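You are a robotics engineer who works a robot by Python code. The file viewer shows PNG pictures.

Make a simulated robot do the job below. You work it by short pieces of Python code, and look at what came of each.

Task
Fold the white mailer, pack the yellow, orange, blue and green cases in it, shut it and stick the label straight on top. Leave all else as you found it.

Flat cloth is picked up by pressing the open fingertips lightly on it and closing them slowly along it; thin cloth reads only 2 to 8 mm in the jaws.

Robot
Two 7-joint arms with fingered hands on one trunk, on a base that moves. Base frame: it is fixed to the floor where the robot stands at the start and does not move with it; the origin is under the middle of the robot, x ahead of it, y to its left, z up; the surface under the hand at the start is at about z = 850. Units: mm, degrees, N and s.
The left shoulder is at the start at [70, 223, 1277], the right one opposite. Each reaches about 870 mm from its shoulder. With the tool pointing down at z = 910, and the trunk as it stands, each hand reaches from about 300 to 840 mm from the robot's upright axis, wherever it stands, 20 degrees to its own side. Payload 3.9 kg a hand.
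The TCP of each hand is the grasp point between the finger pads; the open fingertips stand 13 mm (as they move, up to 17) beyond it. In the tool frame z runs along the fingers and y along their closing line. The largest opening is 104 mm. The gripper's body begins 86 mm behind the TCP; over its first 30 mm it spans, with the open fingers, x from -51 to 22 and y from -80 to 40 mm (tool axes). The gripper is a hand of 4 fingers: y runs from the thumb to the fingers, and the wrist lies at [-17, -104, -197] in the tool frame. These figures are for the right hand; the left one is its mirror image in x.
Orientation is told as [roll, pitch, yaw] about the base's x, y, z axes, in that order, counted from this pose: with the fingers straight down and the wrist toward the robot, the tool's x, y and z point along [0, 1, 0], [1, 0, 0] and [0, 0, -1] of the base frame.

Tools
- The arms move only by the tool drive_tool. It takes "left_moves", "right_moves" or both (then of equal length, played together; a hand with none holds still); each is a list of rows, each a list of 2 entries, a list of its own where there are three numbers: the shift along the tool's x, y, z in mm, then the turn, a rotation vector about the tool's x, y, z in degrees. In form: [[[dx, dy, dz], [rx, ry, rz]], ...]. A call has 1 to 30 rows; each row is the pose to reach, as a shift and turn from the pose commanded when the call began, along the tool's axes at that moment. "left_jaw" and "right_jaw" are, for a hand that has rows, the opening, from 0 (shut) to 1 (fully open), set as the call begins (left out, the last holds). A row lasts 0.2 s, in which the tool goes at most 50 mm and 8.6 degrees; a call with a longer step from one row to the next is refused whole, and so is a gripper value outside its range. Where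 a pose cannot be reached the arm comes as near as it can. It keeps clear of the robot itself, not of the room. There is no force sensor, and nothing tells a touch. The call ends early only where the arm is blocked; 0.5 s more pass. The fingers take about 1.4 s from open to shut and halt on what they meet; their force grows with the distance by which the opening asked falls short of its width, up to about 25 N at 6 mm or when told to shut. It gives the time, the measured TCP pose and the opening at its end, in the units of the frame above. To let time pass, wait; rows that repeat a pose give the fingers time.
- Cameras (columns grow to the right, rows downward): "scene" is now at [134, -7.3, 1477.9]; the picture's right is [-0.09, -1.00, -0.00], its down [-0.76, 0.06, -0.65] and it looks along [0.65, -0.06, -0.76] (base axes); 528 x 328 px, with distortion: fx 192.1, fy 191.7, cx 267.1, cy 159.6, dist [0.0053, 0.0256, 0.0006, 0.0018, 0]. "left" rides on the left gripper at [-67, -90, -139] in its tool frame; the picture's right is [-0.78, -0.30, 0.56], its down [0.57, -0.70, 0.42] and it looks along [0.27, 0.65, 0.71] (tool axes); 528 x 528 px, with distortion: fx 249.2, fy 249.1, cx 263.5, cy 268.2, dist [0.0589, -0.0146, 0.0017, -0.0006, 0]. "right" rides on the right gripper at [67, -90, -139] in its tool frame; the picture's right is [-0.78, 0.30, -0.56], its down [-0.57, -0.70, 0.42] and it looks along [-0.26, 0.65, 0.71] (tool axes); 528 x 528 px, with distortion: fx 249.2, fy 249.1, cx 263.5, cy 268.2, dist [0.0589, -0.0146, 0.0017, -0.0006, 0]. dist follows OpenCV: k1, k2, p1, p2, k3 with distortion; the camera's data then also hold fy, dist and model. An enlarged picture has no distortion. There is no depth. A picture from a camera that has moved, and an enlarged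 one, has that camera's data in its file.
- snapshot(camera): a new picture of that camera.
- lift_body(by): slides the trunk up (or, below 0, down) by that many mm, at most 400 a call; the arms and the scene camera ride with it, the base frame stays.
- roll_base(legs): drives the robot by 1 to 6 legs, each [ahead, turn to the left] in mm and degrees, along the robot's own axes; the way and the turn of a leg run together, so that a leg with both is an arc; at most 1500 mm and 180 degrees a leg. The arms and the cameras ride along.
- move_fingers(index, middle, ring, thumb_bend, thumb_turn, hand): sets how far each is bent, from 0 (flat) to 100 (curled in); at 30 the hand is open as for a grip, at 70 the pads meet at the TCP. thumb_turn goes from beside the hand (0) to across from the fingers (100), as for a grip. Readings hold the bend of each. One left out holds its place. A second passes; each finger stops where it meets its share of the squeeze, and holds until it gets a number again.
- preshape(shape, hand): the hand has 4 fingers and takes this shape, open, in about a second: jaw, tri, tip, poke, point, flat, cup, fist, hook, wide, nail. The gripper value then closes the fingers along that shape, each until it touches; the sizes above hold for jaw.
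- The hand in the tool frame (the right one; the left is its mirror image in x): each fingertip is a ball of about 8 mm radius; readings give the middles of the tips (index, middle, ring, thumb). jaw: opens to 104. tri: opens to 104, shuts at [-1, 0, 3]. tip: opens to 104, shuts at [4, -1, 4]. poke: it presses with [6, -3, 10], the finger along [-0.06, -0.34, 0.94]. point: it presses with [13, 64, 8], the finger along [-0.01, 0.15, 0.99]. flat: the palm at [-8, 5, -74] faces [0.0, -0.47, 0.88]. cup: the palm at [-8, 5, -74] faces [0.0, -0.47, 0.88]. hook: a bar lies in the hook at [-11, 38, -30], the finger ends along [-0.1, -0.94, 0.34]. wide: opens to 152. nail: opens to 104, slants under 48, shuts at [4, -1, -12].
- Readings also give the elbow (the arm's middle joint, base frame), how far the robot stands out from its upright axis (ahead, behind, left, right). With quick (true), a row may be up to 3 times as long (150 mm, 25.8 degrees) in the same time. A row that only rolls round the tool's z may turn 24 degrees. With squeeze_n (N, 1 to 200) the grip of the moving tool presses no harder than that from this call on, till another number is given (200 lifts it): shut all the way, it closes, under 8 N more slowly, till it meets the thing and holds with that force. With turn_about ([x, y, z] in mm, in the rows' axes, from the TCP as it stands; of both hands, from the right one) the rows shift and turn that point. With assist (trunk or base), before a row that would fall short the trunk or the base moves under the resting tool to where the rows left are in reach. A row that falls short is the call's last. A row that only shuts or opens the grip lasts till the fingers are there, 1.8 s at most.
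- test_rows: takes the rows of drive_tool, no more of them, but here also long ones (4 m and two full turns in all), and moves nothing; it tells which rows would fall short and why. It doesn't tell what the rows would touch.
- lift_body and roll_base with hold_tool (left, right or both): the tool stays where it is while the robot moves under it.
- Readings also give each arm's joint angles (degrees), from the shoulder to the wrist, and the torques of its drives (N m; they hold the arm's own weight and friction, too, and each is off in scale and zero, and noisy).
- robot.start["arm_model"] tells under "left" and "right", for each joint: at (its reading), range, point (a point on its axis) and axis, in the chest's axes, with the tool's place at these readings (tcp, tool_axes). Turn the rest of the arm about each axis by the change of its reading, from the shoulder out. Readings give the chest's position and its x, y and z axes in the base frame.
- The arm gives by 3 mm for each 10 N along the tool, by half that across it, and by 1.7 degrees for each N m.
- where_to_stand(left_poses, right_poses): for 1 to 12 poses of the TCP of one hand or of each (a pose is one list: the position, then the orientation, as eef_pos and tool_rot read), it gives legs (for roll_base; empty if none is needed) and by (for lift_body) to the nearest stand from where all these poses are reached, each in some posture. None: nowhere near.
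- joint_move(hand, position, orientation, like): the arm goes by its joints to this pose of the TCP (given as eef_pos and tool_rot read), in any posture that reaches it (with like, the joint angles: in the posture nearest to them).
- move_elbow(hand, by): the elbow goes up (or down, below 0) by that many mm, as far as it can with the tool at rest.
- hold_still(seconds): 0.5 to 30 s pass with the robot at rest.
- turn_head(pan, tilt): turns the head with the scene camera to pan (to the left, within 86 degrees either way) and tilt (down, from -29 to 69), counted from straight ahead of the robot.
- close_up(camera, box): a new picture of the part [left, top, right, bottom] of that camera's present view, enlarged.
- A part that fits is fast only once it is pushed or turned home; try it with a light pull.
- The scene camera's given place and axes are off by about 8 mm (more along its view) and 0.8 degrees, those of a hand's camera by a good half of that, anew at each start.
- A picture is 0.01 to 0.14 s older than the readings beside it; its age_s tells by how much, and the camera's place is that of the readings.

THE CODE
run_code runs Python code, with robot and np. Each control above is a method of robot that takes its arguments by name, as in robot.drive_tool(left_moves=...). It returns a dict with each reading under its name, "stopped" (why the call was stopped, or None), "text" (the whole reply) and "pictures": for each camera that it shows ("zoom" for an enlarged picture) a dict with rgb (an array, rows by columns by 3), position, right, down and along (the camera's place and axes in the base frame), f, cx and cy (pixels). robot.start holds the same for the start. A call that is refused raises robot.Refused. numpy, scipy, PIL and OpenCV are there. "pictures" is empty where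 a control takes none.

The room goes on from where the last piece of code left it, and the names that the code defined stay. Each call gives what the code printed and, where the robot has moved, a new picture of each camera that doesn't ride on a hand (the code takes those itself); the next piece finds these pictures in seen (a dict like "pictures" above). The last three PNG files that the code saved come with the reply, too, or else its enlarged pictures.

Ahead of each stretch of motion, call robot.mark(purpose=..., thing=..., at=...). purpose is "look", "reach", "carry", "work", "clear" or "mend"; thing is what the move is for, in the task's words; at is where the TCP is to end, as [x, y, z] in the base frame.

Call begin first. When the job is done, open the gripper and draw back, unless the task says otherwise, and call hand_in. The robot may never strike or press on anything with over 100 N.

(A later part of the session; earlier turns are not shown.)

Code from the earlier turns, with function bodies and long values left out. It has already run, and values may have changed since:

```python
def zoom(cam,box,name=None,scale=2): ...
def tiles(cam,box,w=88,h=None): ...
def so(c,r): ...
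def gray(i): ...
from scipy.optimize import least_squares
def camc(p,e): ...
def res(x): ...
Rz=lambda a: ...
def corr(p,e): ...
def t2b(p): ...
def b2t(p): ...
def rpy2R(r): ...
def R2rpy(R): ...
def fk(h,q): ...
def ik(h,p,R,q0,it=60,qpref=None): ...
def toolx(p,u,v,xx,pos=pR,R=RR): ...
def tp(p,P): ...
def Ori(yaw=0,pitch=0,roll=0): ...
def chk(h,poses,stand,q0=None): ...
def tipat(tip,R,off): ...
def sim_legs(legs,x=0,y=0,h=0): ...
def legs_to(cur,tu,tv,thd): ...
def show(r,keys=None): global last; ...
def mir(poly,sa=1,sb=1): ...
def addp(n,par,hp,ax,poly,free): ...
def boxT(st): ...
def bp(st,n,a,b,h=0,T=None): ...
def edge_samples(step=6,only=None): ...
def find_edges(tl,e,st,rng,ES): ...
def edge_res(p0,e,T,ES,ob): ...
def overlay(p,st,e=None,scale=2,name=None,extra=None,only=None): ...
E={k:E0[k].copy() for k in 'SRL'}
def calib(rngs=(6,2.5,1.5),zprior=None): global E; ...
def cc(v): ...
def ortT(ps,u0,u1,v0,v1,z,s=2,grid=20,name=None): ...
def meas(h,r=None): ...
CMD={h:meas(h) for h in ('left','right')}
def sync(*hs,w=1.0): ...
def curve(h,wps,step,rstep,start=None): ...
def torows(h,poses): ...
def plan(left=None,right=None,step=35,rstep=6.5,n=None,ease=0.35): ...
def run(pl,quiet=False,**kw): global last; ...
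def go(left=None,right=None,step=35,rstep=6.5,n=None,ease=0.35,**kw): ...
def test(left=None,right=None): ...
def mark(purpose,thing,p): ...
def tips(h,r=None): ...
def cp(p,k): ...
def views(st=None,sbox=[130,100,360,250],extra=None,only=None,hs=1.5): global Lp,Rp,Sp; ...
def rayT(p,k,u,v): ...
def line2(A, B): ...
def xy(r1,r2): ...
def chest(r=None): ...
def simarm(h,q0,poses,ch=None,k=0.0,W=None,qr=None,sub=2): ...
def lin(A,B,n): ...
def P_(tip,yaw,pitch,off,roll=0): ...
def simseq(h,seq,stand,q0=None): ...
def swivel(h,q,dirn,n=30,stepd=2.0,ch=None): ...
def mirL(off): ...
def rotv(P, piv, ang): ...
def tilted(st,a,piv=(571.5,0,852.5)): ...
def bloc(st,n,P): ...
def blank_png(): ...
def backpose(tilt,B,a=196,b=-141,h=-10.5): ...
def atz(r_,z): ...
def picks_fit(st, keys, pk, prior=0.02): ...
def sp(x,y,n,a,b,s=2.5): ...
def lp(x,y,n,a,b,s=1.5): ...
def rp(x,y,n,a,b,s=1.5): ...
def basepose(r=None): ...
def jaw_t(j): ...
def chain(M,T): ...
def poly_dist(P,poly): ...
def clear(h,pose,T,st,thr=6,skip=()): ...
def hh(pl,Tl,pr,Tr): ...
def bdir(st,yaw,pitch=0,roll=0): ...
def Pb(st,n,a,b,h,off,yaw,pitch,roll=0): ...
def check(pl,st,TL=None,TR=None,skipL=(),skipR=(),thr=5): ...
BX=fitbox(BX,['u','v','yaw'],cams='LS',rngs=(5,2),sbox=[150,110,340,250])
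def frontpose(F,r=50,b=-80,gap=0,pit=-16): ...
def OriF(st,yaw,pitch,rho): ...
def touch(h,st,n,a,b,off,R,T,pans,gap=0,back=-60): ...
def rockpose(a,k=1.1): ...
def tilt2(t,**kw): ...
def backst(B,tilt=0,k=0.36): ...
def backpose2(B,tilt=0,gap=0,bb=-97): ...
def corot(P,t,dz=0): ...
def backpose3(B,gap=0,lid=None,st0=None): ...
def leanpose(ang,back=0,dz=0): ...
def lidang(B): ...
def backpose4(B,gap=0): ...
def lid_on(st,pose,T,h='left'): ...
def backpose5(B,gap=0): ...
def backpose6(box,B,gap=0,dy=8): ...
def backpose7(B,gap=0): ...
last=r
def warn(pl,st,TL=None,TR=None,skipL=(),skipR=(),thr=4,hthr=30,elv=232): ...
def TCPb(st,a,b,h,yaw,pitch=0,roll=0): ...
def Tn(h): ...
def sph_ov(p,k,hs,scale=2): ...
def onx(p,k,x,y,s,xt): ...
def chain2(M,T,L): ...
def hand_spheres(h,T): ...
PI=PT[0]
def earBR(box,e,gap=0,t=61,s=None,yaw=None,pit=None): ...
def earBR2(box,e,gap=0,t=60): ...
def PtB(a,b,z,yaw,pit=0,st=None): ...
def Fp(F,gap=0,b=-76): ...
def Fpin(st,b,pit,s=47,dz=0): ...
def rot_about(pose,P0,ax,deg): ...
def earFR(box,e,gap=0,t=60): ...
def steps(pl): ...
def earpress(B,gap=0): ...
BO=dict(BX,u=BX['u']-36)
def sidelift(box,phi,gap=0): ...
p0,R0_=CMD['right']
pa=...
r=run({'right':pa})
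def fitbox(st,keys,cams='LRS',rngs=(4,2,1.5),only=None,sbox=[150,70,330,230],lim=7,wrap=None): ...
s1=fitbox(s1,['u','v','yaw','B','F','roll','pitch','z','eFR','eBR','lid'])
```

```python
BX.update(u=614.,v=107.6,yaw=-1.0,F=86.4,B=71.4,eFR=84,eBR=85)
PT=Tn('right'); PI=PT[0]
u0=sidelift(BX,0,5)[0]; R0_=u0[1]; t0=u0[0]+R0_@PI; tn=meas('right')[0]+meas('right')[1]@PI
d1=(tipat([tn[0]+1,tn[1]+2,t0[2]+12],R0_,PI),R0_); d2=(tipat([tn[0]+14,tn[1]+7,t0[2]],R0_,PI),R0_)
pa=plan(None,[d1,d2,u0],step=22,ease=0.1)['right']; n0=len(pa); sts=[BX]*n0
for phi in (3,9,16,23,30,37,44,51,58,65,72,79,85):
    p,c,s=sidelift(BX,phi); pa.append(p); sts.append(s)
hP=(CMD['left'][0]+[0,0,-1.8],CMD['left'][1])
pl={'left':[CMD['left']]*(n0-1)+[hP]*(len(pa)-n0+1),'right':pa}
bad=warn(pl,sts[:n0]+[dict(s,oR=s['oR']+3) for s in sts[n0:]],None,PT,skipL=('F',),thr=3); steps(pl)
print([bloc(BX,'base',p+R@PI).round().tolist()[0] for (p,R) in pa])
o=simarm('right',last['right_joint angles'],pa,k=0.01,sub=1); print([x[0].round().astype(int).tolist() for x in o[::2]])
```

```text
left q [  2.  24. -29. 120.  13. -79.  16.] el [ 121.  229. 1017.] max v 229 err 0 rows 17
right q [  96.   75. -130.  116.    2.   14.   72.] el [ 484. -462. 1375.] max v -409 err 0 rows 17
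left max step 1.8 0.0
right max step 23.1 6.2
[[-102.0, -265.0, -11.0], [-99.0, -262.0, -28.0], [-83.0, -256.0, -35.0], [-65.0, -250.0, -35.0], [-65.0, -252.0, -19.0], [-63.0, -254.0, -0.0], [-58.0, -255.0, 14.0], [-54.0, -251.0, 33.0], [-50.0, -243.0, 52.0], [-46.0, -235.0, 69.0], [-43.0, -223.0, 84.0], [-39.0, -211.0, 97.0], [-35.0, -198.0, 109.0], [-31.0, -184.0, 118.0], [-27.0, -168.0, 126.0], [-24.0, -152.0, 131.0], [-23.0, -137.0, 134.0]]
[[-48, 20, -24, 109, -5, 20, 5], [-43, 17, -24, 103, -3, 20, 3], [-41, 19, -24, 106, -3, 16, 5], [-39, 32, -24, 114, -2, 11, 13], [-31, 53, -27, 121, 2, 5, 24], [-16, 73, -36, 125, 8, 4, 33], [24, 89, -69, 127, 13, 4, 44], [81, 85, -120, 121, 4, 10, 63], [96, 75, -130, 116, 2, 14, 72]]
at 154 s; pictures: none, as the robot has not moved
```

```python
def sidelift(box,phi,gap=0,Y=([0,30,50,86],[35,35,52,88]),Pt=([0,8,30,50,86],[-41,-38,-25,-17,-8])):
    bend=min(3,phi/3); st=dict(box,oR=phi,sR=bend,iR=bend,eFR=max(box['eFR'],min(90,phi+3)),eBR=max(box['eBR'],min(90,phi+3)))
    R=bdir(st,np.interp(phi,*Y),np.interp(phi,*Pt))
    return touch('right',st,'iR',np.interp(phi,[0,6,16,45,80],[-62,-61,-54,-42,-23]),np.interp(phi,[0,45,80],[-248,-252,-258]),PI,R,PT,('iR','oR','sR'),gap,back=-60)+(st,)
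phis=(3,9,16,23,30,37,44,51,58,65,72,79,86)
for Y,Pt in [(([0,30,50,86],[35,35,52,88]),([0,8,30,50,86],[-41,-38,-25,-17,-8])),(([0,25,45,86],[35,30,42,88]),([0,8,30,50,86],[-41,-38,-25,-17,-8])),(([0,16,37,86],[35,30,36,88]),([0,6,23,44,86],[-41,-37,-25,-15,-8]))]:
    pp=pa[:n0]+[sidelift(BX,f,0,Y,Pt)[0] for f in phis]
    o=simarm('right',last['right_joint angles'],pp,k=0.01,sub=2); print([x[0].round().astype(int).tolist() for x in o[4::2]],o[-1][1].round(),[sidelift(BX,f,0,Y,Pt)[1] for f in phis]); steps({'right':pp})
```

```text
[[-41, 17, -23, 106, -3, 15, 4], [-43, 21, -23, 118, -5, 0, 9], [-42, 26, -24, 130, -5, -20, 13], [-30, 47, -24, 137, 11, -31, 16], [-13, 65, -26, 139, 34, -34, 13], [10, 73, -35, 135, 62, -36, -2], [27, 67, -41, 126, 81, -47, -20]] [ 422. -515. 1189.] ['iR:idx2', 'iR:idx1', 'iR:idx1', 'iR:idx1', 'iR:idx1', 'iR:idx2', 'iR:idx2', 'iR:idx2', 'iR:idx2', 'iR:idx2', 'iR:idx2', 'iR:idx2', 'iR:idx3']
right max step 23.5 7.2
[[-41, 16, -23, 106, -4, 14, 4], [-45, 16, -23, 118, -6, -1, 6], [-43, 21, -24, 130, -6, -21, 10], [-34, 36, -24, 138, 5, -35, 12], [-18, 55, -23, 140, 31, -41, 9], [3, 65, -28, 136, 58, -44, -4], [22, 62, -35, 126, 78, -53, -21]] [ 410. -508. 1159.] ['iR:idx2', 'iR:idx1', 'iR:idx1', 'iR:idx1', 'iR:idx1', 'iR:idx2', 'iR:idx2', 'iR:idx2', 'iR:idx2', 'iR:idx2', 'iR:idx2', 'iR:idx2', 'iR:idx3']
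right max step 23.6 8.0
[[-41, 16, -23, 107, -4, 13, 4], [-46, 14, -23, 120, -7, -6, 6], [-41, 24, -24, 132, -4, -26, 11], [-31, 39, -23, 140, 11, -42, 11], [-16, 54, -22, 140, 35, -46, 5], [2, 61, -25, 135, 59, -49, -7], [19, 58, -31, 126, 76, -57, -22]] [ 402. -502. 1142.] ['iR:idx2', 'iR:idx1', 'iR:idx1', 'iR:idx1', 'iR:idx1', 'iR:idx1', 'iR:idx2', 'iR:idx2', 'iR:idx2', 'iR:idx2', 'iR:idx2', 'iR:idx2', 'iR:idx3']
right max step 23.8 8.1
at 154 s; pictures: none, as the robot has not moved
```

```python
pp=pa[:n0]; sts=[BX]*n0
for f in phis:
    p,c,s=sidelift(BX,f); pp.append(p); sts.append(dict(s,oR=s['oR']+3))
print([bloc(BX,'base',p+R@PI).round().tolist()[0] for (p,R) in pp])
pl={'left':[CMD['left']]*(n0-1)+[hP]*(len(pp)-n0+1),'right':pp}
bad=warn(pl,sts,None,PT,skipL=('F',),skipR=('iR',),thr=4); steps(pl)
print([clear('right',p,PT,BX,12) for p in pp[:n0]])
```

```text
[[-102.0, -265.0, -11.0], [-99.0, -262.0, -28.0], [-83.0, -256.0, -35.0], [-65.0, -250.0, -35.0], [-62.0, -251.0, -23.0], [-59.0, -254.0, -7.0], [-54.0, -256.0, 7.0], [-51.0, -254.0, 24.0], [-48.0, -249.0, 43.0], [-45.0, -239.0, 62.0], [-42.0, -228.0, 78.0], [-39.0, -215.0, 94.0], [-35.0, -200.0, 107.0], [-31.0, -185.0, 117.0], [-27.0, -169.0, 125.0], [-24.0, -152.0, 131.0], [-23.0, -135.0, 134.0]]
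left q [  2.  24. -29. 120.  13. -79.  16.] el [ 121.  229. 1017.] max v 229 err 0 rows 17
right q [ 29.  69. -44. 126.  82. -45. -20.] el [ 426. -516. 1199.] max v -409 err 0 rows 17
left max step 1.8 0.0
right max step 23.5 7.2
[{}, {}, {}, {'iR': 'idx2:5'}]
at 154 s; pictures: none, as the robot has not moved
```

```python
mark('work','white mailer (right side wall)',pp[-1][0])
k=n0+5
r=run({h:ps[:k] for h,ps in pl.items()})
views(dict(BX,oR=29,sR=2,iR=2),sbox=[160,80,360,230])
```

```text
t=156.0 stopped=None
 left: p=[535.6 143.8 899.7] rpy=[ 0.8  6.3 -5.5] w=0.0 jaw bend=[71.0, 71.0, 72.0, 68.0, 100.0] q=[  1  21 -28 119  12 -80  14] el=[ 126.  216. 1011.]
 right: p=[ 526.  -182.   876.2] rpy=[  0.  -24.6  33.9] w=96.1 point bend=[30.0, 100.0, 100.0, 99.0, 87.0] q=[-42  26 -24 130  -6 -20  14] el=[  90. -455. 1078.]
 base=[ 110.7 -113.7] hd=15.7 chest z=1286.2
 dev left [3.8 0.1 1.4] [ 0.1 -0.3  0.4]
 dev right [ 0.7 -0.1 -0.2] [-0.2  0.3 -0.1]
at 156 s; pictures: scene, a.png, b.png
```

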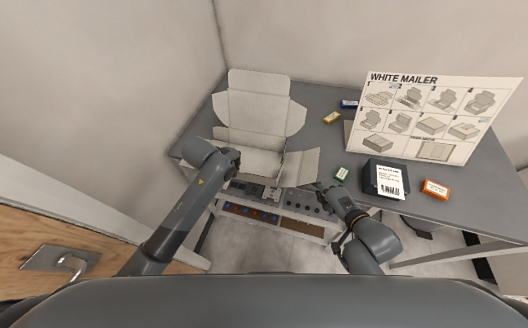

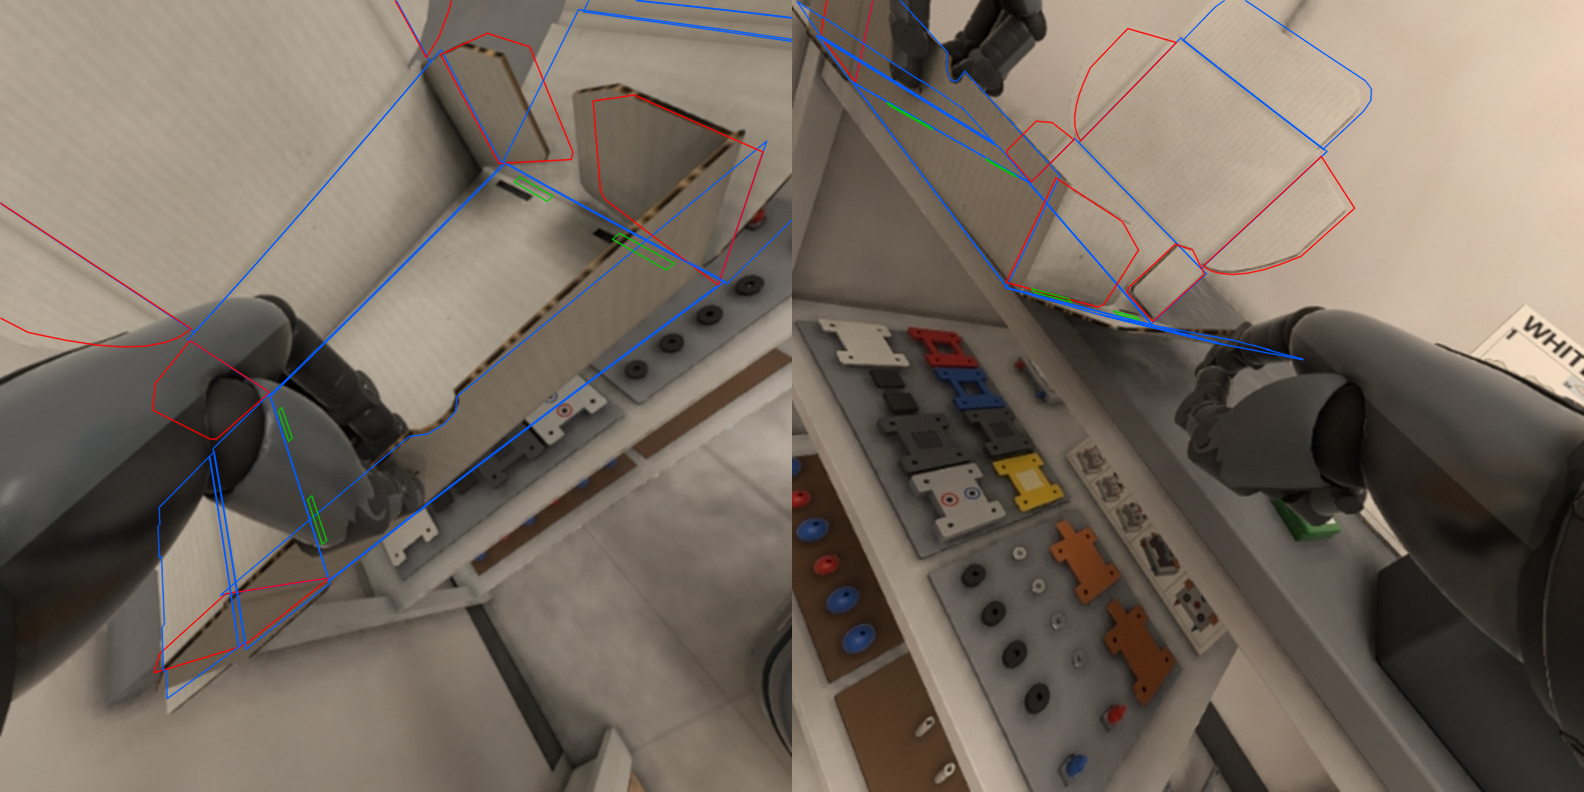

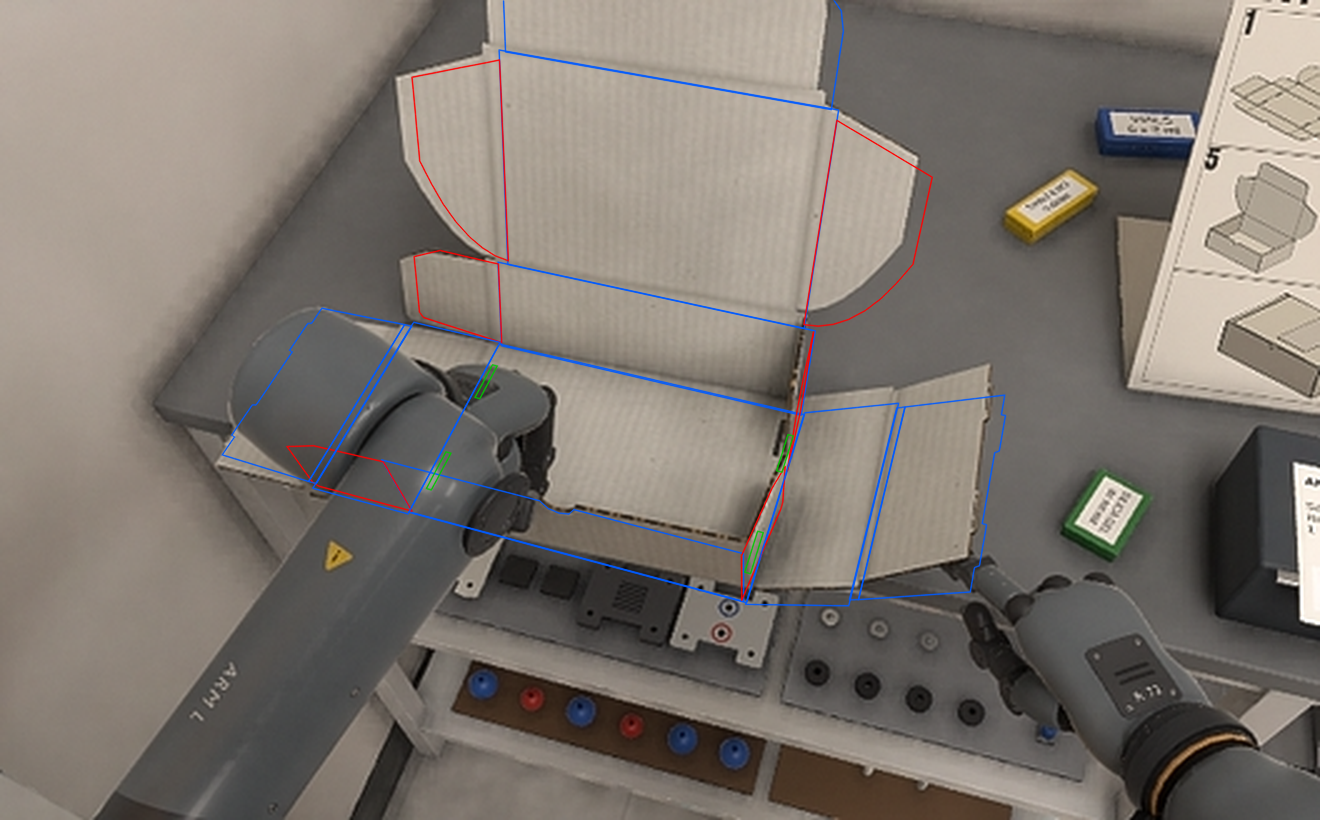

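```python
s1=picks_fit(dict(BX,yaw=2.5,oR=28,sR=4,iR=4),['u','v','yaw','F','B','oR','iR','roll'],[sp(217,463,'iL',-75,277),sp(968,557,'iR',-75,-277),sp(990,365,'iR',75,-277),lp(514,190,'base',42.5,-118),sp(742,541,'F',-154,-121),lp(742,131,'F',-154,-121),sp(396,77,'dL',282,178),sp(918,158,'dR',282,-178),sp(401,260,'eBL',137,197),sp(892,387,'oR',82,-198),lp(553,25,'oR',82,-198)])
s1['sR']=s1['iR']=(s1['sR']+s1['iR'])/2
s1=fitbox(s1,['u','v','yaw','B','oR','iR','roll','pitch'])
views(s1,sbox=[160,80,360,230]); PT=Tn('right'); PI=PT[0]
print(bloc(s1,'iR',tips('right')).round(1),PT)
```

```text
{'u': 619.7, 'v': 111.4, 'yaw': 1.8, 'F': 83.4, 'B': 71.0, 'oR': 25.6, 'iR': 12.1, 'roll': -0.2} [0.9 1.5 0.1 0.7 3.  0.6 0.4 0.2 1.8 0.6 0.9]
{'u': 619.3, 'v': 111.4, 'yaw': 2.1, 'B': 70.8, 'oR': 26.2, 'iR': 7.4, 'roll': 0.1, 'pitch': 0.0} [37, 50, 174] 0.12
[[ -61.6 -248.9  -25.2]
 [-121.7 -312.   -52.4]
 [-115.7 -328.4  -61.7]
 [ -98.  -268.7  -28.9]] [[ 13.3  62.7   0.3]
 [-10.7  -7.  -55.6]
 [-29.9  -9.6 -61.1]
 [ 17.9  30.2 -26.2]]
at 156 s; pictures: a.png, b.png
```

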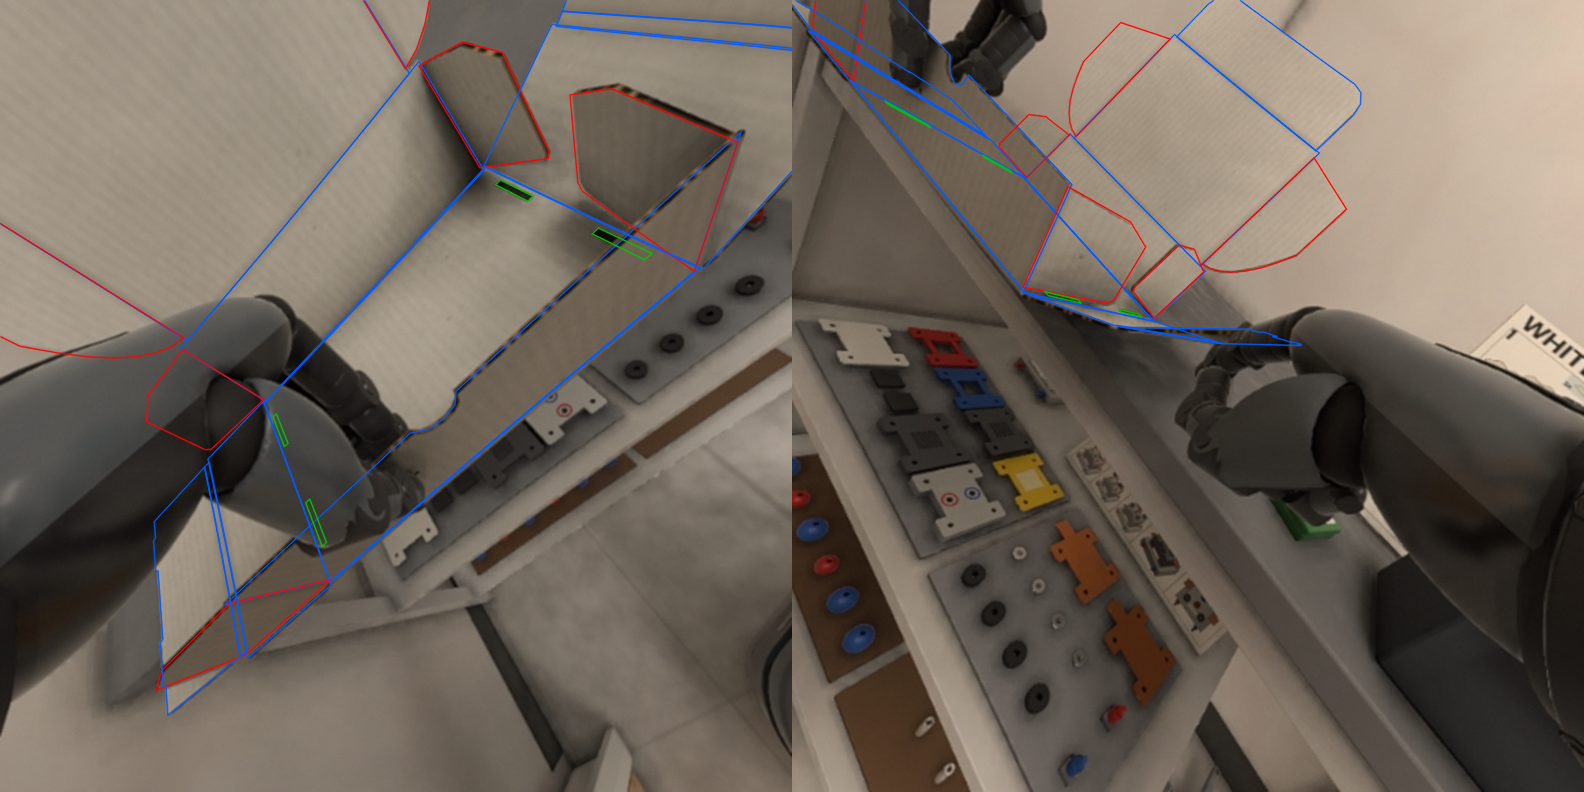

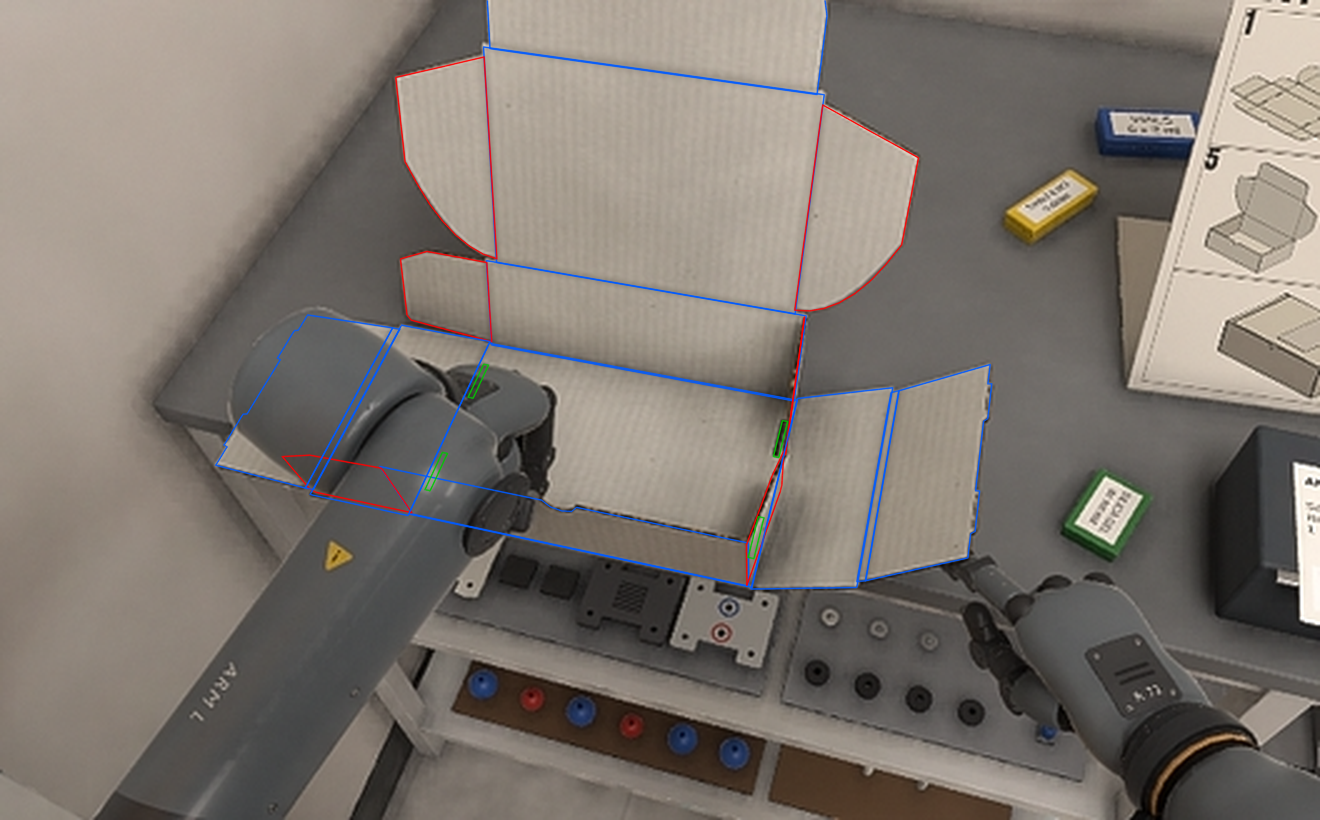

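```python
BX.update(u=619.3,v=111.4,yaw=2.1,F=83.5,B=70.8)
PT[0]=[12.8,60,1]; PI=PT[0]
def side2(box,phi,al=None,r=None,gap=0,yaw=None,pit=None,a=None,T=None):
    al=np.interp(phi,[26,35,45,90],[15,20,22,22]) if al is None else al
    r=np.interp(phi,[26,45,70,90],[45,40,32,25]) if r is None else r
    st=dict(box,oR=phi,sR=al*.52,iR=al*.48,eFR=max(box['eFR'],min(90,phi+3)),eBR=max(box['eBR'],min(90,phi+3)))
    R=bdir(st,np.interp(phi,[26,45,88],[33,50,86]) if yaw is None else yaw,np.interp(phi,[26,45,88],[-25,-19,-8]) if pit is None else pit)
    T=PT if T is None else T
    return touch('right',st,'iR',np.interp(phi,[26,38,60,85],[-58,-42,-30,-23]) if a is None else a,-204.3-r,T[0],R,T,('iR','oR','sR'),gap,back=-60)+(st,)
pp=[];sts=[]
for f in (31,37,44,51,58,65,72,78,84,89):
    p,c,s=side2(BX,f); pp.append(p); sts.append(s); print(f,c,bloc(BX,'base',p[0]+p[1]@PI).round())
pl={'right':pp}
bad=warn(pl,sts,None,PT,skipR=('iR',),thr=3); steps(pl)
if not bad:
    mark('work','white mailer (right side wall)',pp[-1][0])
    r=run(pl)
    views(sts[-1],sbox=[160,80,360,230])
```

```text
31 iR:idx2 [[ -51. -236.   61.]]
37 iR:idx2 [[ -43. -223.   76.]]
44 iR:idx2 [[ -39. -207.   89.]]
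51 iR:idx2 [[ -35. -193.   97.]]
58 iR:idx3 [[ -31. -180.  102.]]
65 iR:idx3 [[ -29. -166.  106.]]
72 iR:idx3 [[ -27. -153.  108.]]
78 iR:idx3 [[ -25. -142.  109.]]
84 iR:idx3 [[ -23. -131.  108.]]
89 iR:idx3 [[ -23. -122.  107.]]
right q [ 33.  65. -50. 120.  82. -43. -23.] el [ 440. -500. 1192.] max v -494 err 0 rows 10
right max step 24.8 6.6
t=158.3 stopped=None
 left: p=[535.2 143.9 899.2] rpy=[ 1.   6.4 -5.5] w=0.0 jaw bend=[71.0, 71.0, 72.0, 68.0, 100.0] q=[  1  21 -28 119  12 -80  14] el=[ 123.  215. 1012.]
 right: p=[612.5 -73.  955.5] rpy=[ 0.2 -8.3 88.1] w=96.1 point bend=[30.0, 100.0, 100.0, 99.0, 87.0] q=[ 31  64 -48 120  82 -45 -24] el=[ 437. -498. 1183.]
 base=[ 110.5 -113.6] hd=15.7 chest z=1286.3
 dev right [1.2 0.1 0.1] [0.3 0.2 0. ]
at 158 s; pictures: scene, a.png, b.png
```

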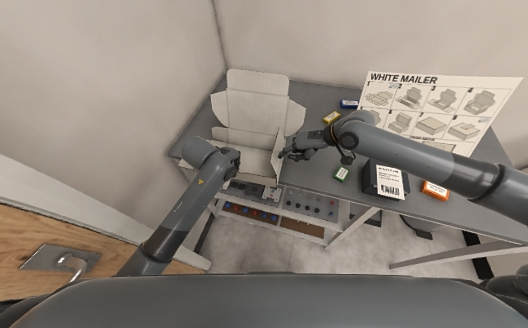

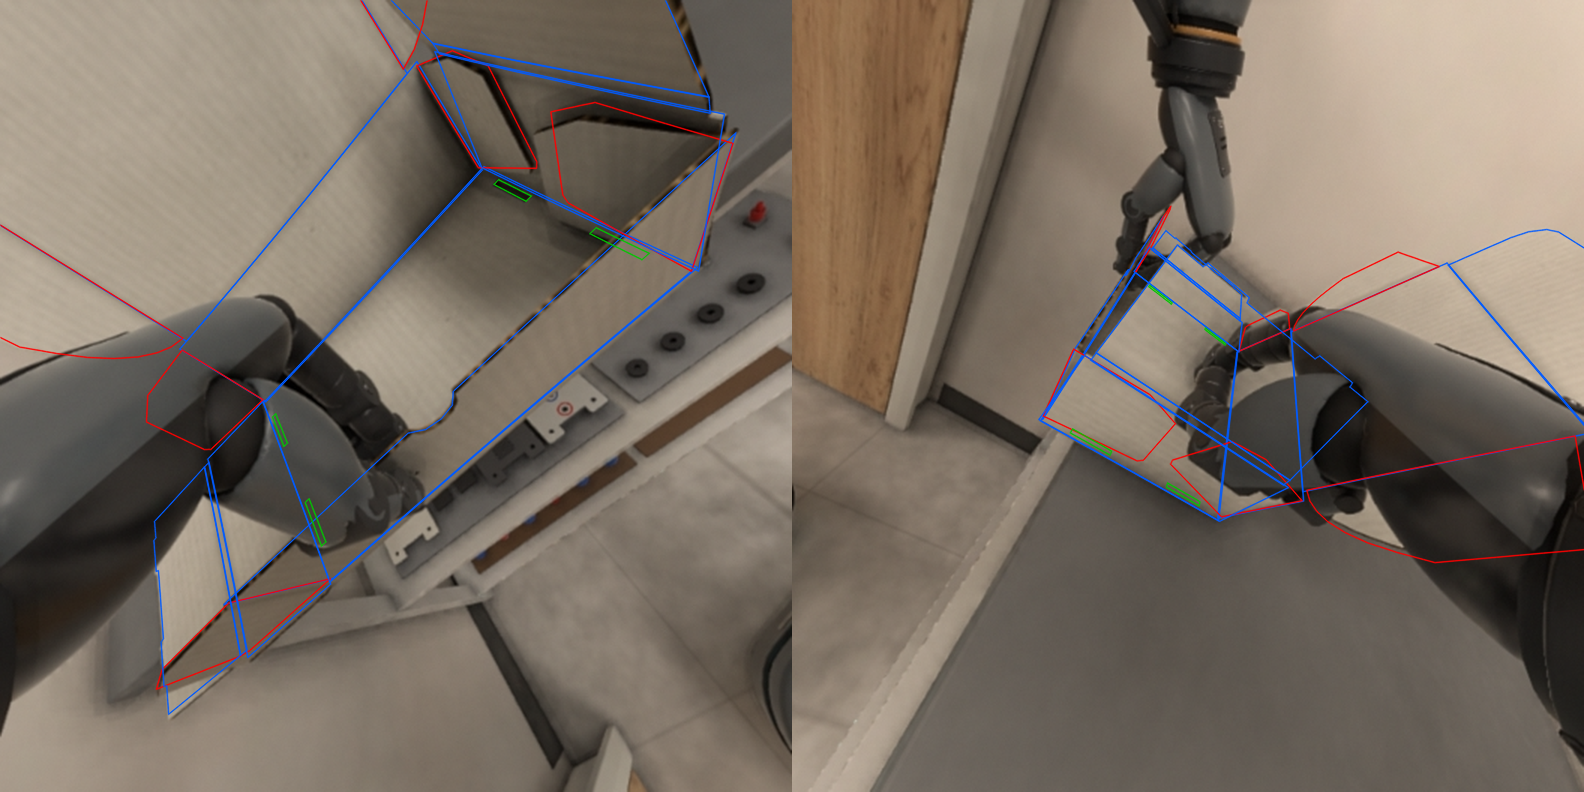

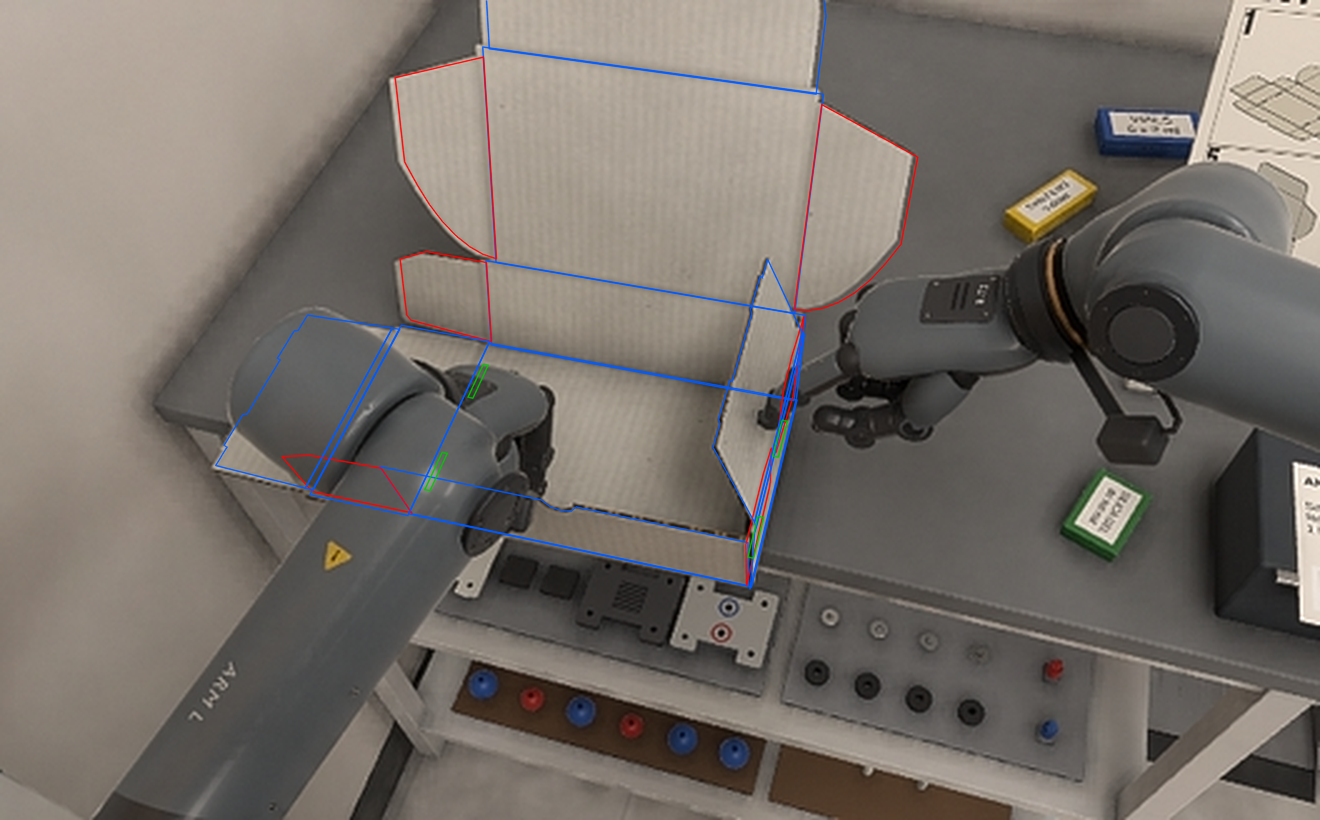

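```python
s2=picks_fit(sts[-1],['eFR','eBR'],[lp(535,134,'eFR',-137,-197.4),lp(577,118,'eFR',-149,-172),lp(549,217,'eFR',-87,-197.4),lp(484,66,'eBR',137,-197.4),lp(534,163,'eBR',87,-197.4)])
z=zoom('left',[260,0,520,200]); overlay(z,None,E['L'],2.6,'a.png')
s2=fitbox(s2,['u','v','yaw','B','F','oR','sR','iR','eFR','eBR'],lim=4)
overlay(z,s2,E['L'],2.6,'c.png')
z2=zoom('right',[140,140,400,400]); overlay(z2,s2,E['R'],2,'b.png')
```

```text
{'eFR': 98.6, 'eBR': 91.0} [1.9 1.4 2.9 0.6 0.2]
{'u': 618.4, 'v': 113.1, 'yaw': 2.7, 'B': 70.7, 'F': 83.4, 'oR': 88.9, 'sR': 12.9, 'iR': 6.6, 'eFR': 98.4, 'eBR': 91.0} [19, 25, 153] 0.17
at 158 s; pictures: a.png, c.png, b.png
```

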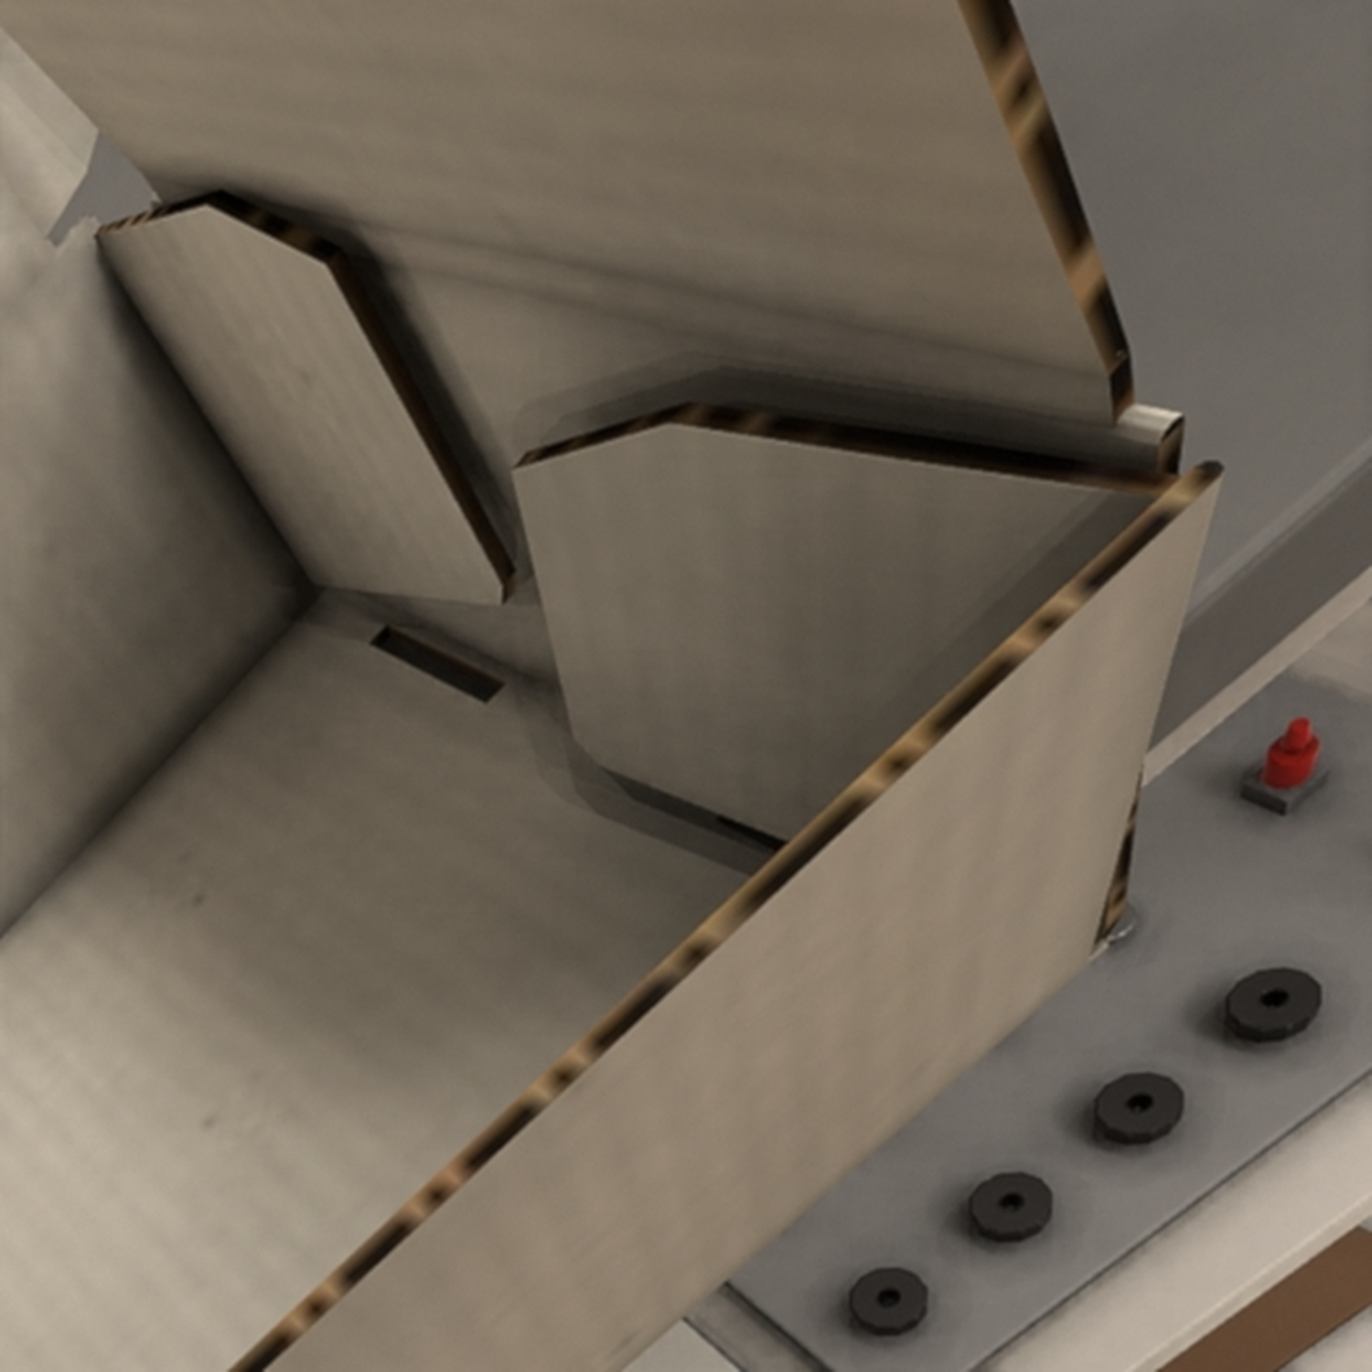

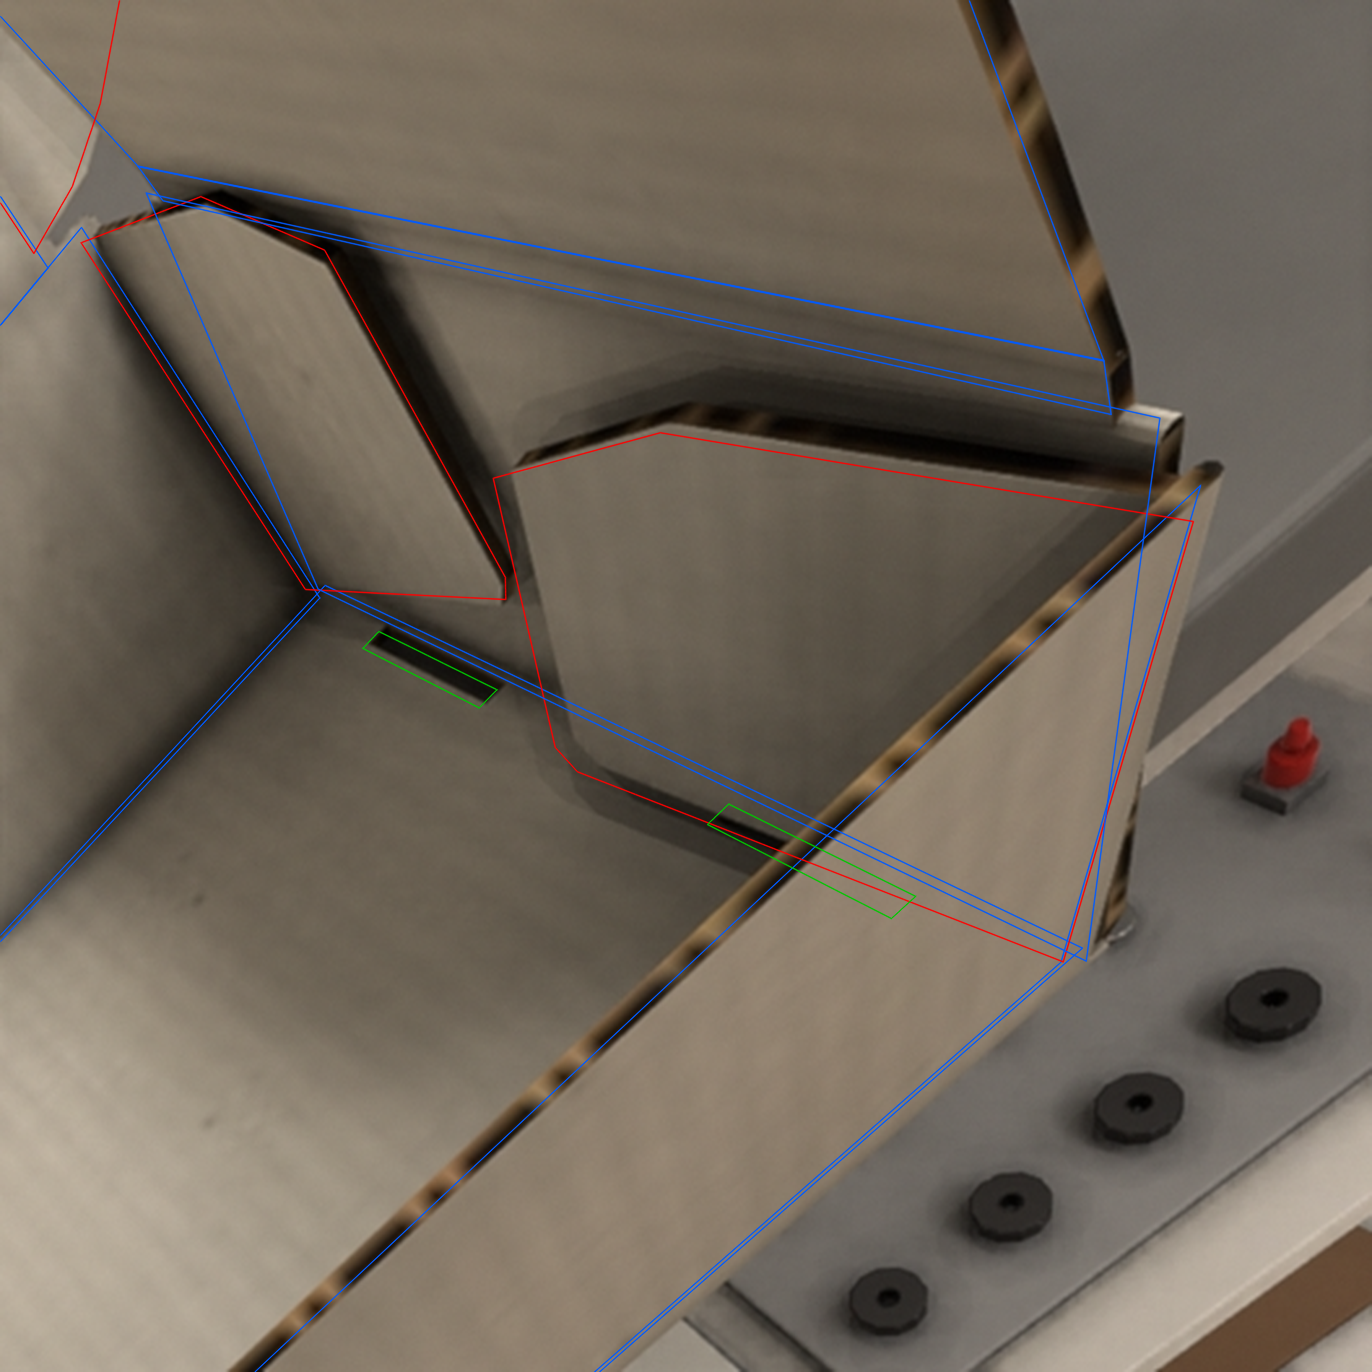

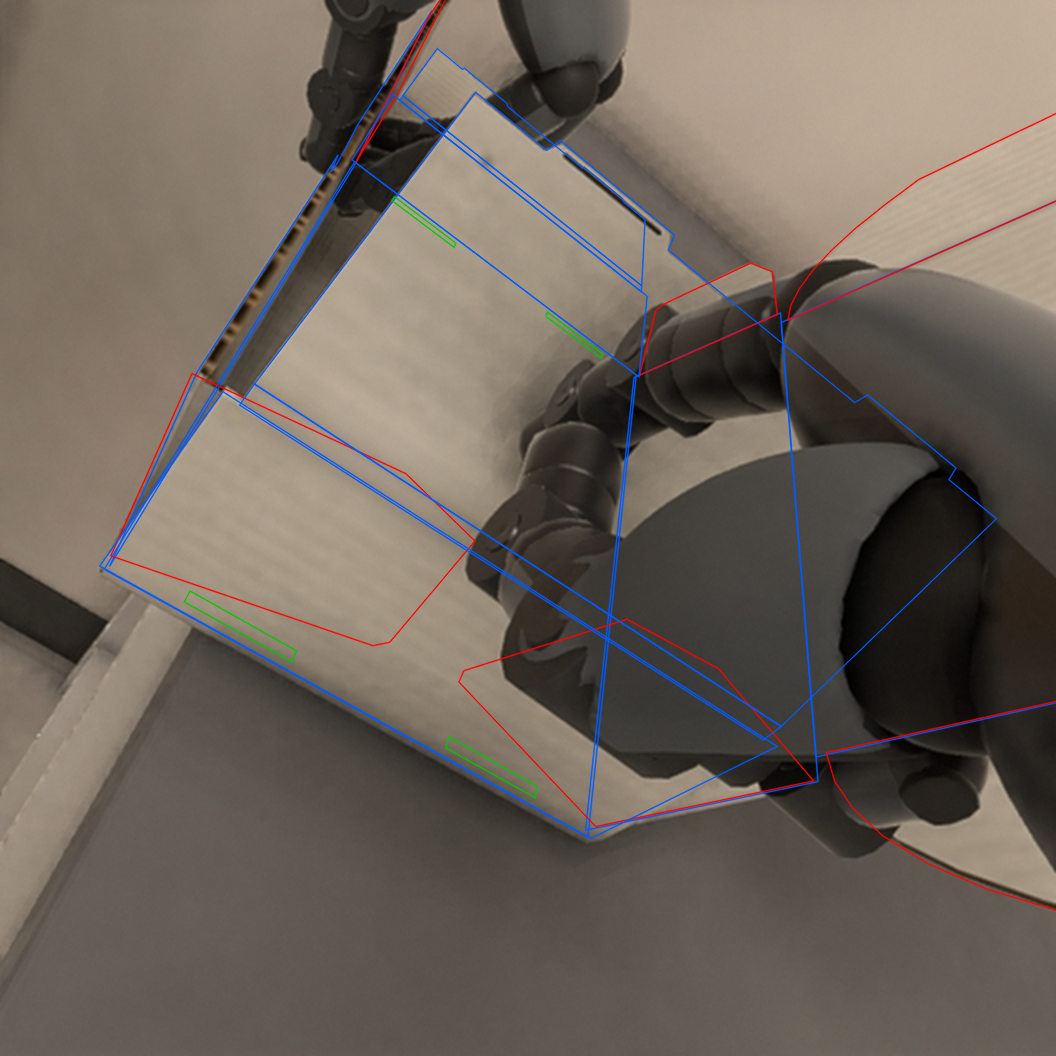

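```python
BX.update(u=618.6,v=112.6,yaw=2.6,F=83.4,B=70.7,eFR=96,eBR=91,oR=89,sR=11,iR=10)
mark('work','white mailer (right inner wall)',CMD['right'][0])
r=robot.preshape(shape='jaw',hand='right'); show(r); print(r['right_fingertips'])
def rollpose(box,al,r,j,o=90,pit=-4,a=-10,gap=0,yaw=88):
    st=dict(box,oR=o,sR=al*.5,iR=al*.5); T=jaw_t(j); R=bdir(st,yaw,pit)
    return touch('right',st,'iR',a,-204.3-r,T[1],R,T,('iR','sR'),gap,back=-40)+(st,)
for al,r_,j in [(22,25,1),(22,25,.6),(35,28,.6),(50,33,.6),(65,40,.6),(80,46,.6),(95,50,.6),(110,53,.6),(125,53,.6),(140,50,.6)]:
    p,c,s=rollpose(BX,al,r_,j); T=jaw_t(j); Q=bloc(BX,'base',p[0]+T@p[1].T)
    print(al,c,'mid x,z',(Q[1,1]+123.3).round(),Q[1,2].round(),'thumb',(Q[3,1]+123.3).round(),Q[3,2].round(),clear('right',p,T,s,6,('iR',)),hh(CMD['left'],Tn('left'),p,T))
views(BX,sbox=[160,80,360,230])
```

```text
t=159.3 stopped=None
 left: p=[535.  144.  899.1] rpy=[ 0.9  6.4 -5.5] w=0.0 jaw bend=[71.0, 71.0, 72.0, 68.0, 100.0] q=[  1  21 -28 119  12 -80  14] el=[ 123.  215. 1012.]
 right: p=[612.3 -72.7 955.8] rpy=[ 0.1 -8.  88.2] w=93.0 jaw bend=[31.0, 33.0, 36.0, 36.0, 97.0] q=[ 31  64 -48 120  82 -45 -24] el=[ 437. -498. 1183.]
 base=[ 110.7 -113.7] hd=15.7 chest z=1286.3
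[[11.9, 58.1, 3.0], [-10.0, 55.1, 4.1], [-34.1, 50.9, 0.9], [1.1, -55.7, 3.1]]
22 iR:idx3 mid x,z 3.0 106.0 thumb -116.0 102.0 {} palm-idx3:119
22 iR:mid2 mid x,z -2.0 108.0 thumb -79.0 105.0 {} palm-mid2:116
35 iR:mid2 mid x,z 10.0 108.0 thumb -67.0 105.0 {} palm-mid2:105
50 iR:mid3 mid x,z 23.0 107.0 thumb -55.0 104.0 {} palm-idx2:93
65 iR:mid3 mid x,z 36.0 104.0 thumb -41.0 100.0 {} palm-idx2:80
80 iR:mid3 mid x,z 48.0 95.0 thumb -29.0 92.0 {} palm-idx2:68
95 iR:mid3 mid x,z 55.0 82.0 thumb -22.0 79.0 {} palm-mid1:61
110 iR:mid3 mid x,z 58.0 67.0 thumb -20.0 64.0 {} palm-mid1:58
125 sR:th3 mid x,z 77.0 87.0 thumb -0.0 84.0 {'oR': 'th3:0', 'sR': 'th3:-0'} palm-idx2:39
140 iR:mid3 mid x,z 44.0 43.0 thumb -33.0 40.0 {} idx1-mid1:76
at 161 s; pictures: scene, a.png, b.png
```

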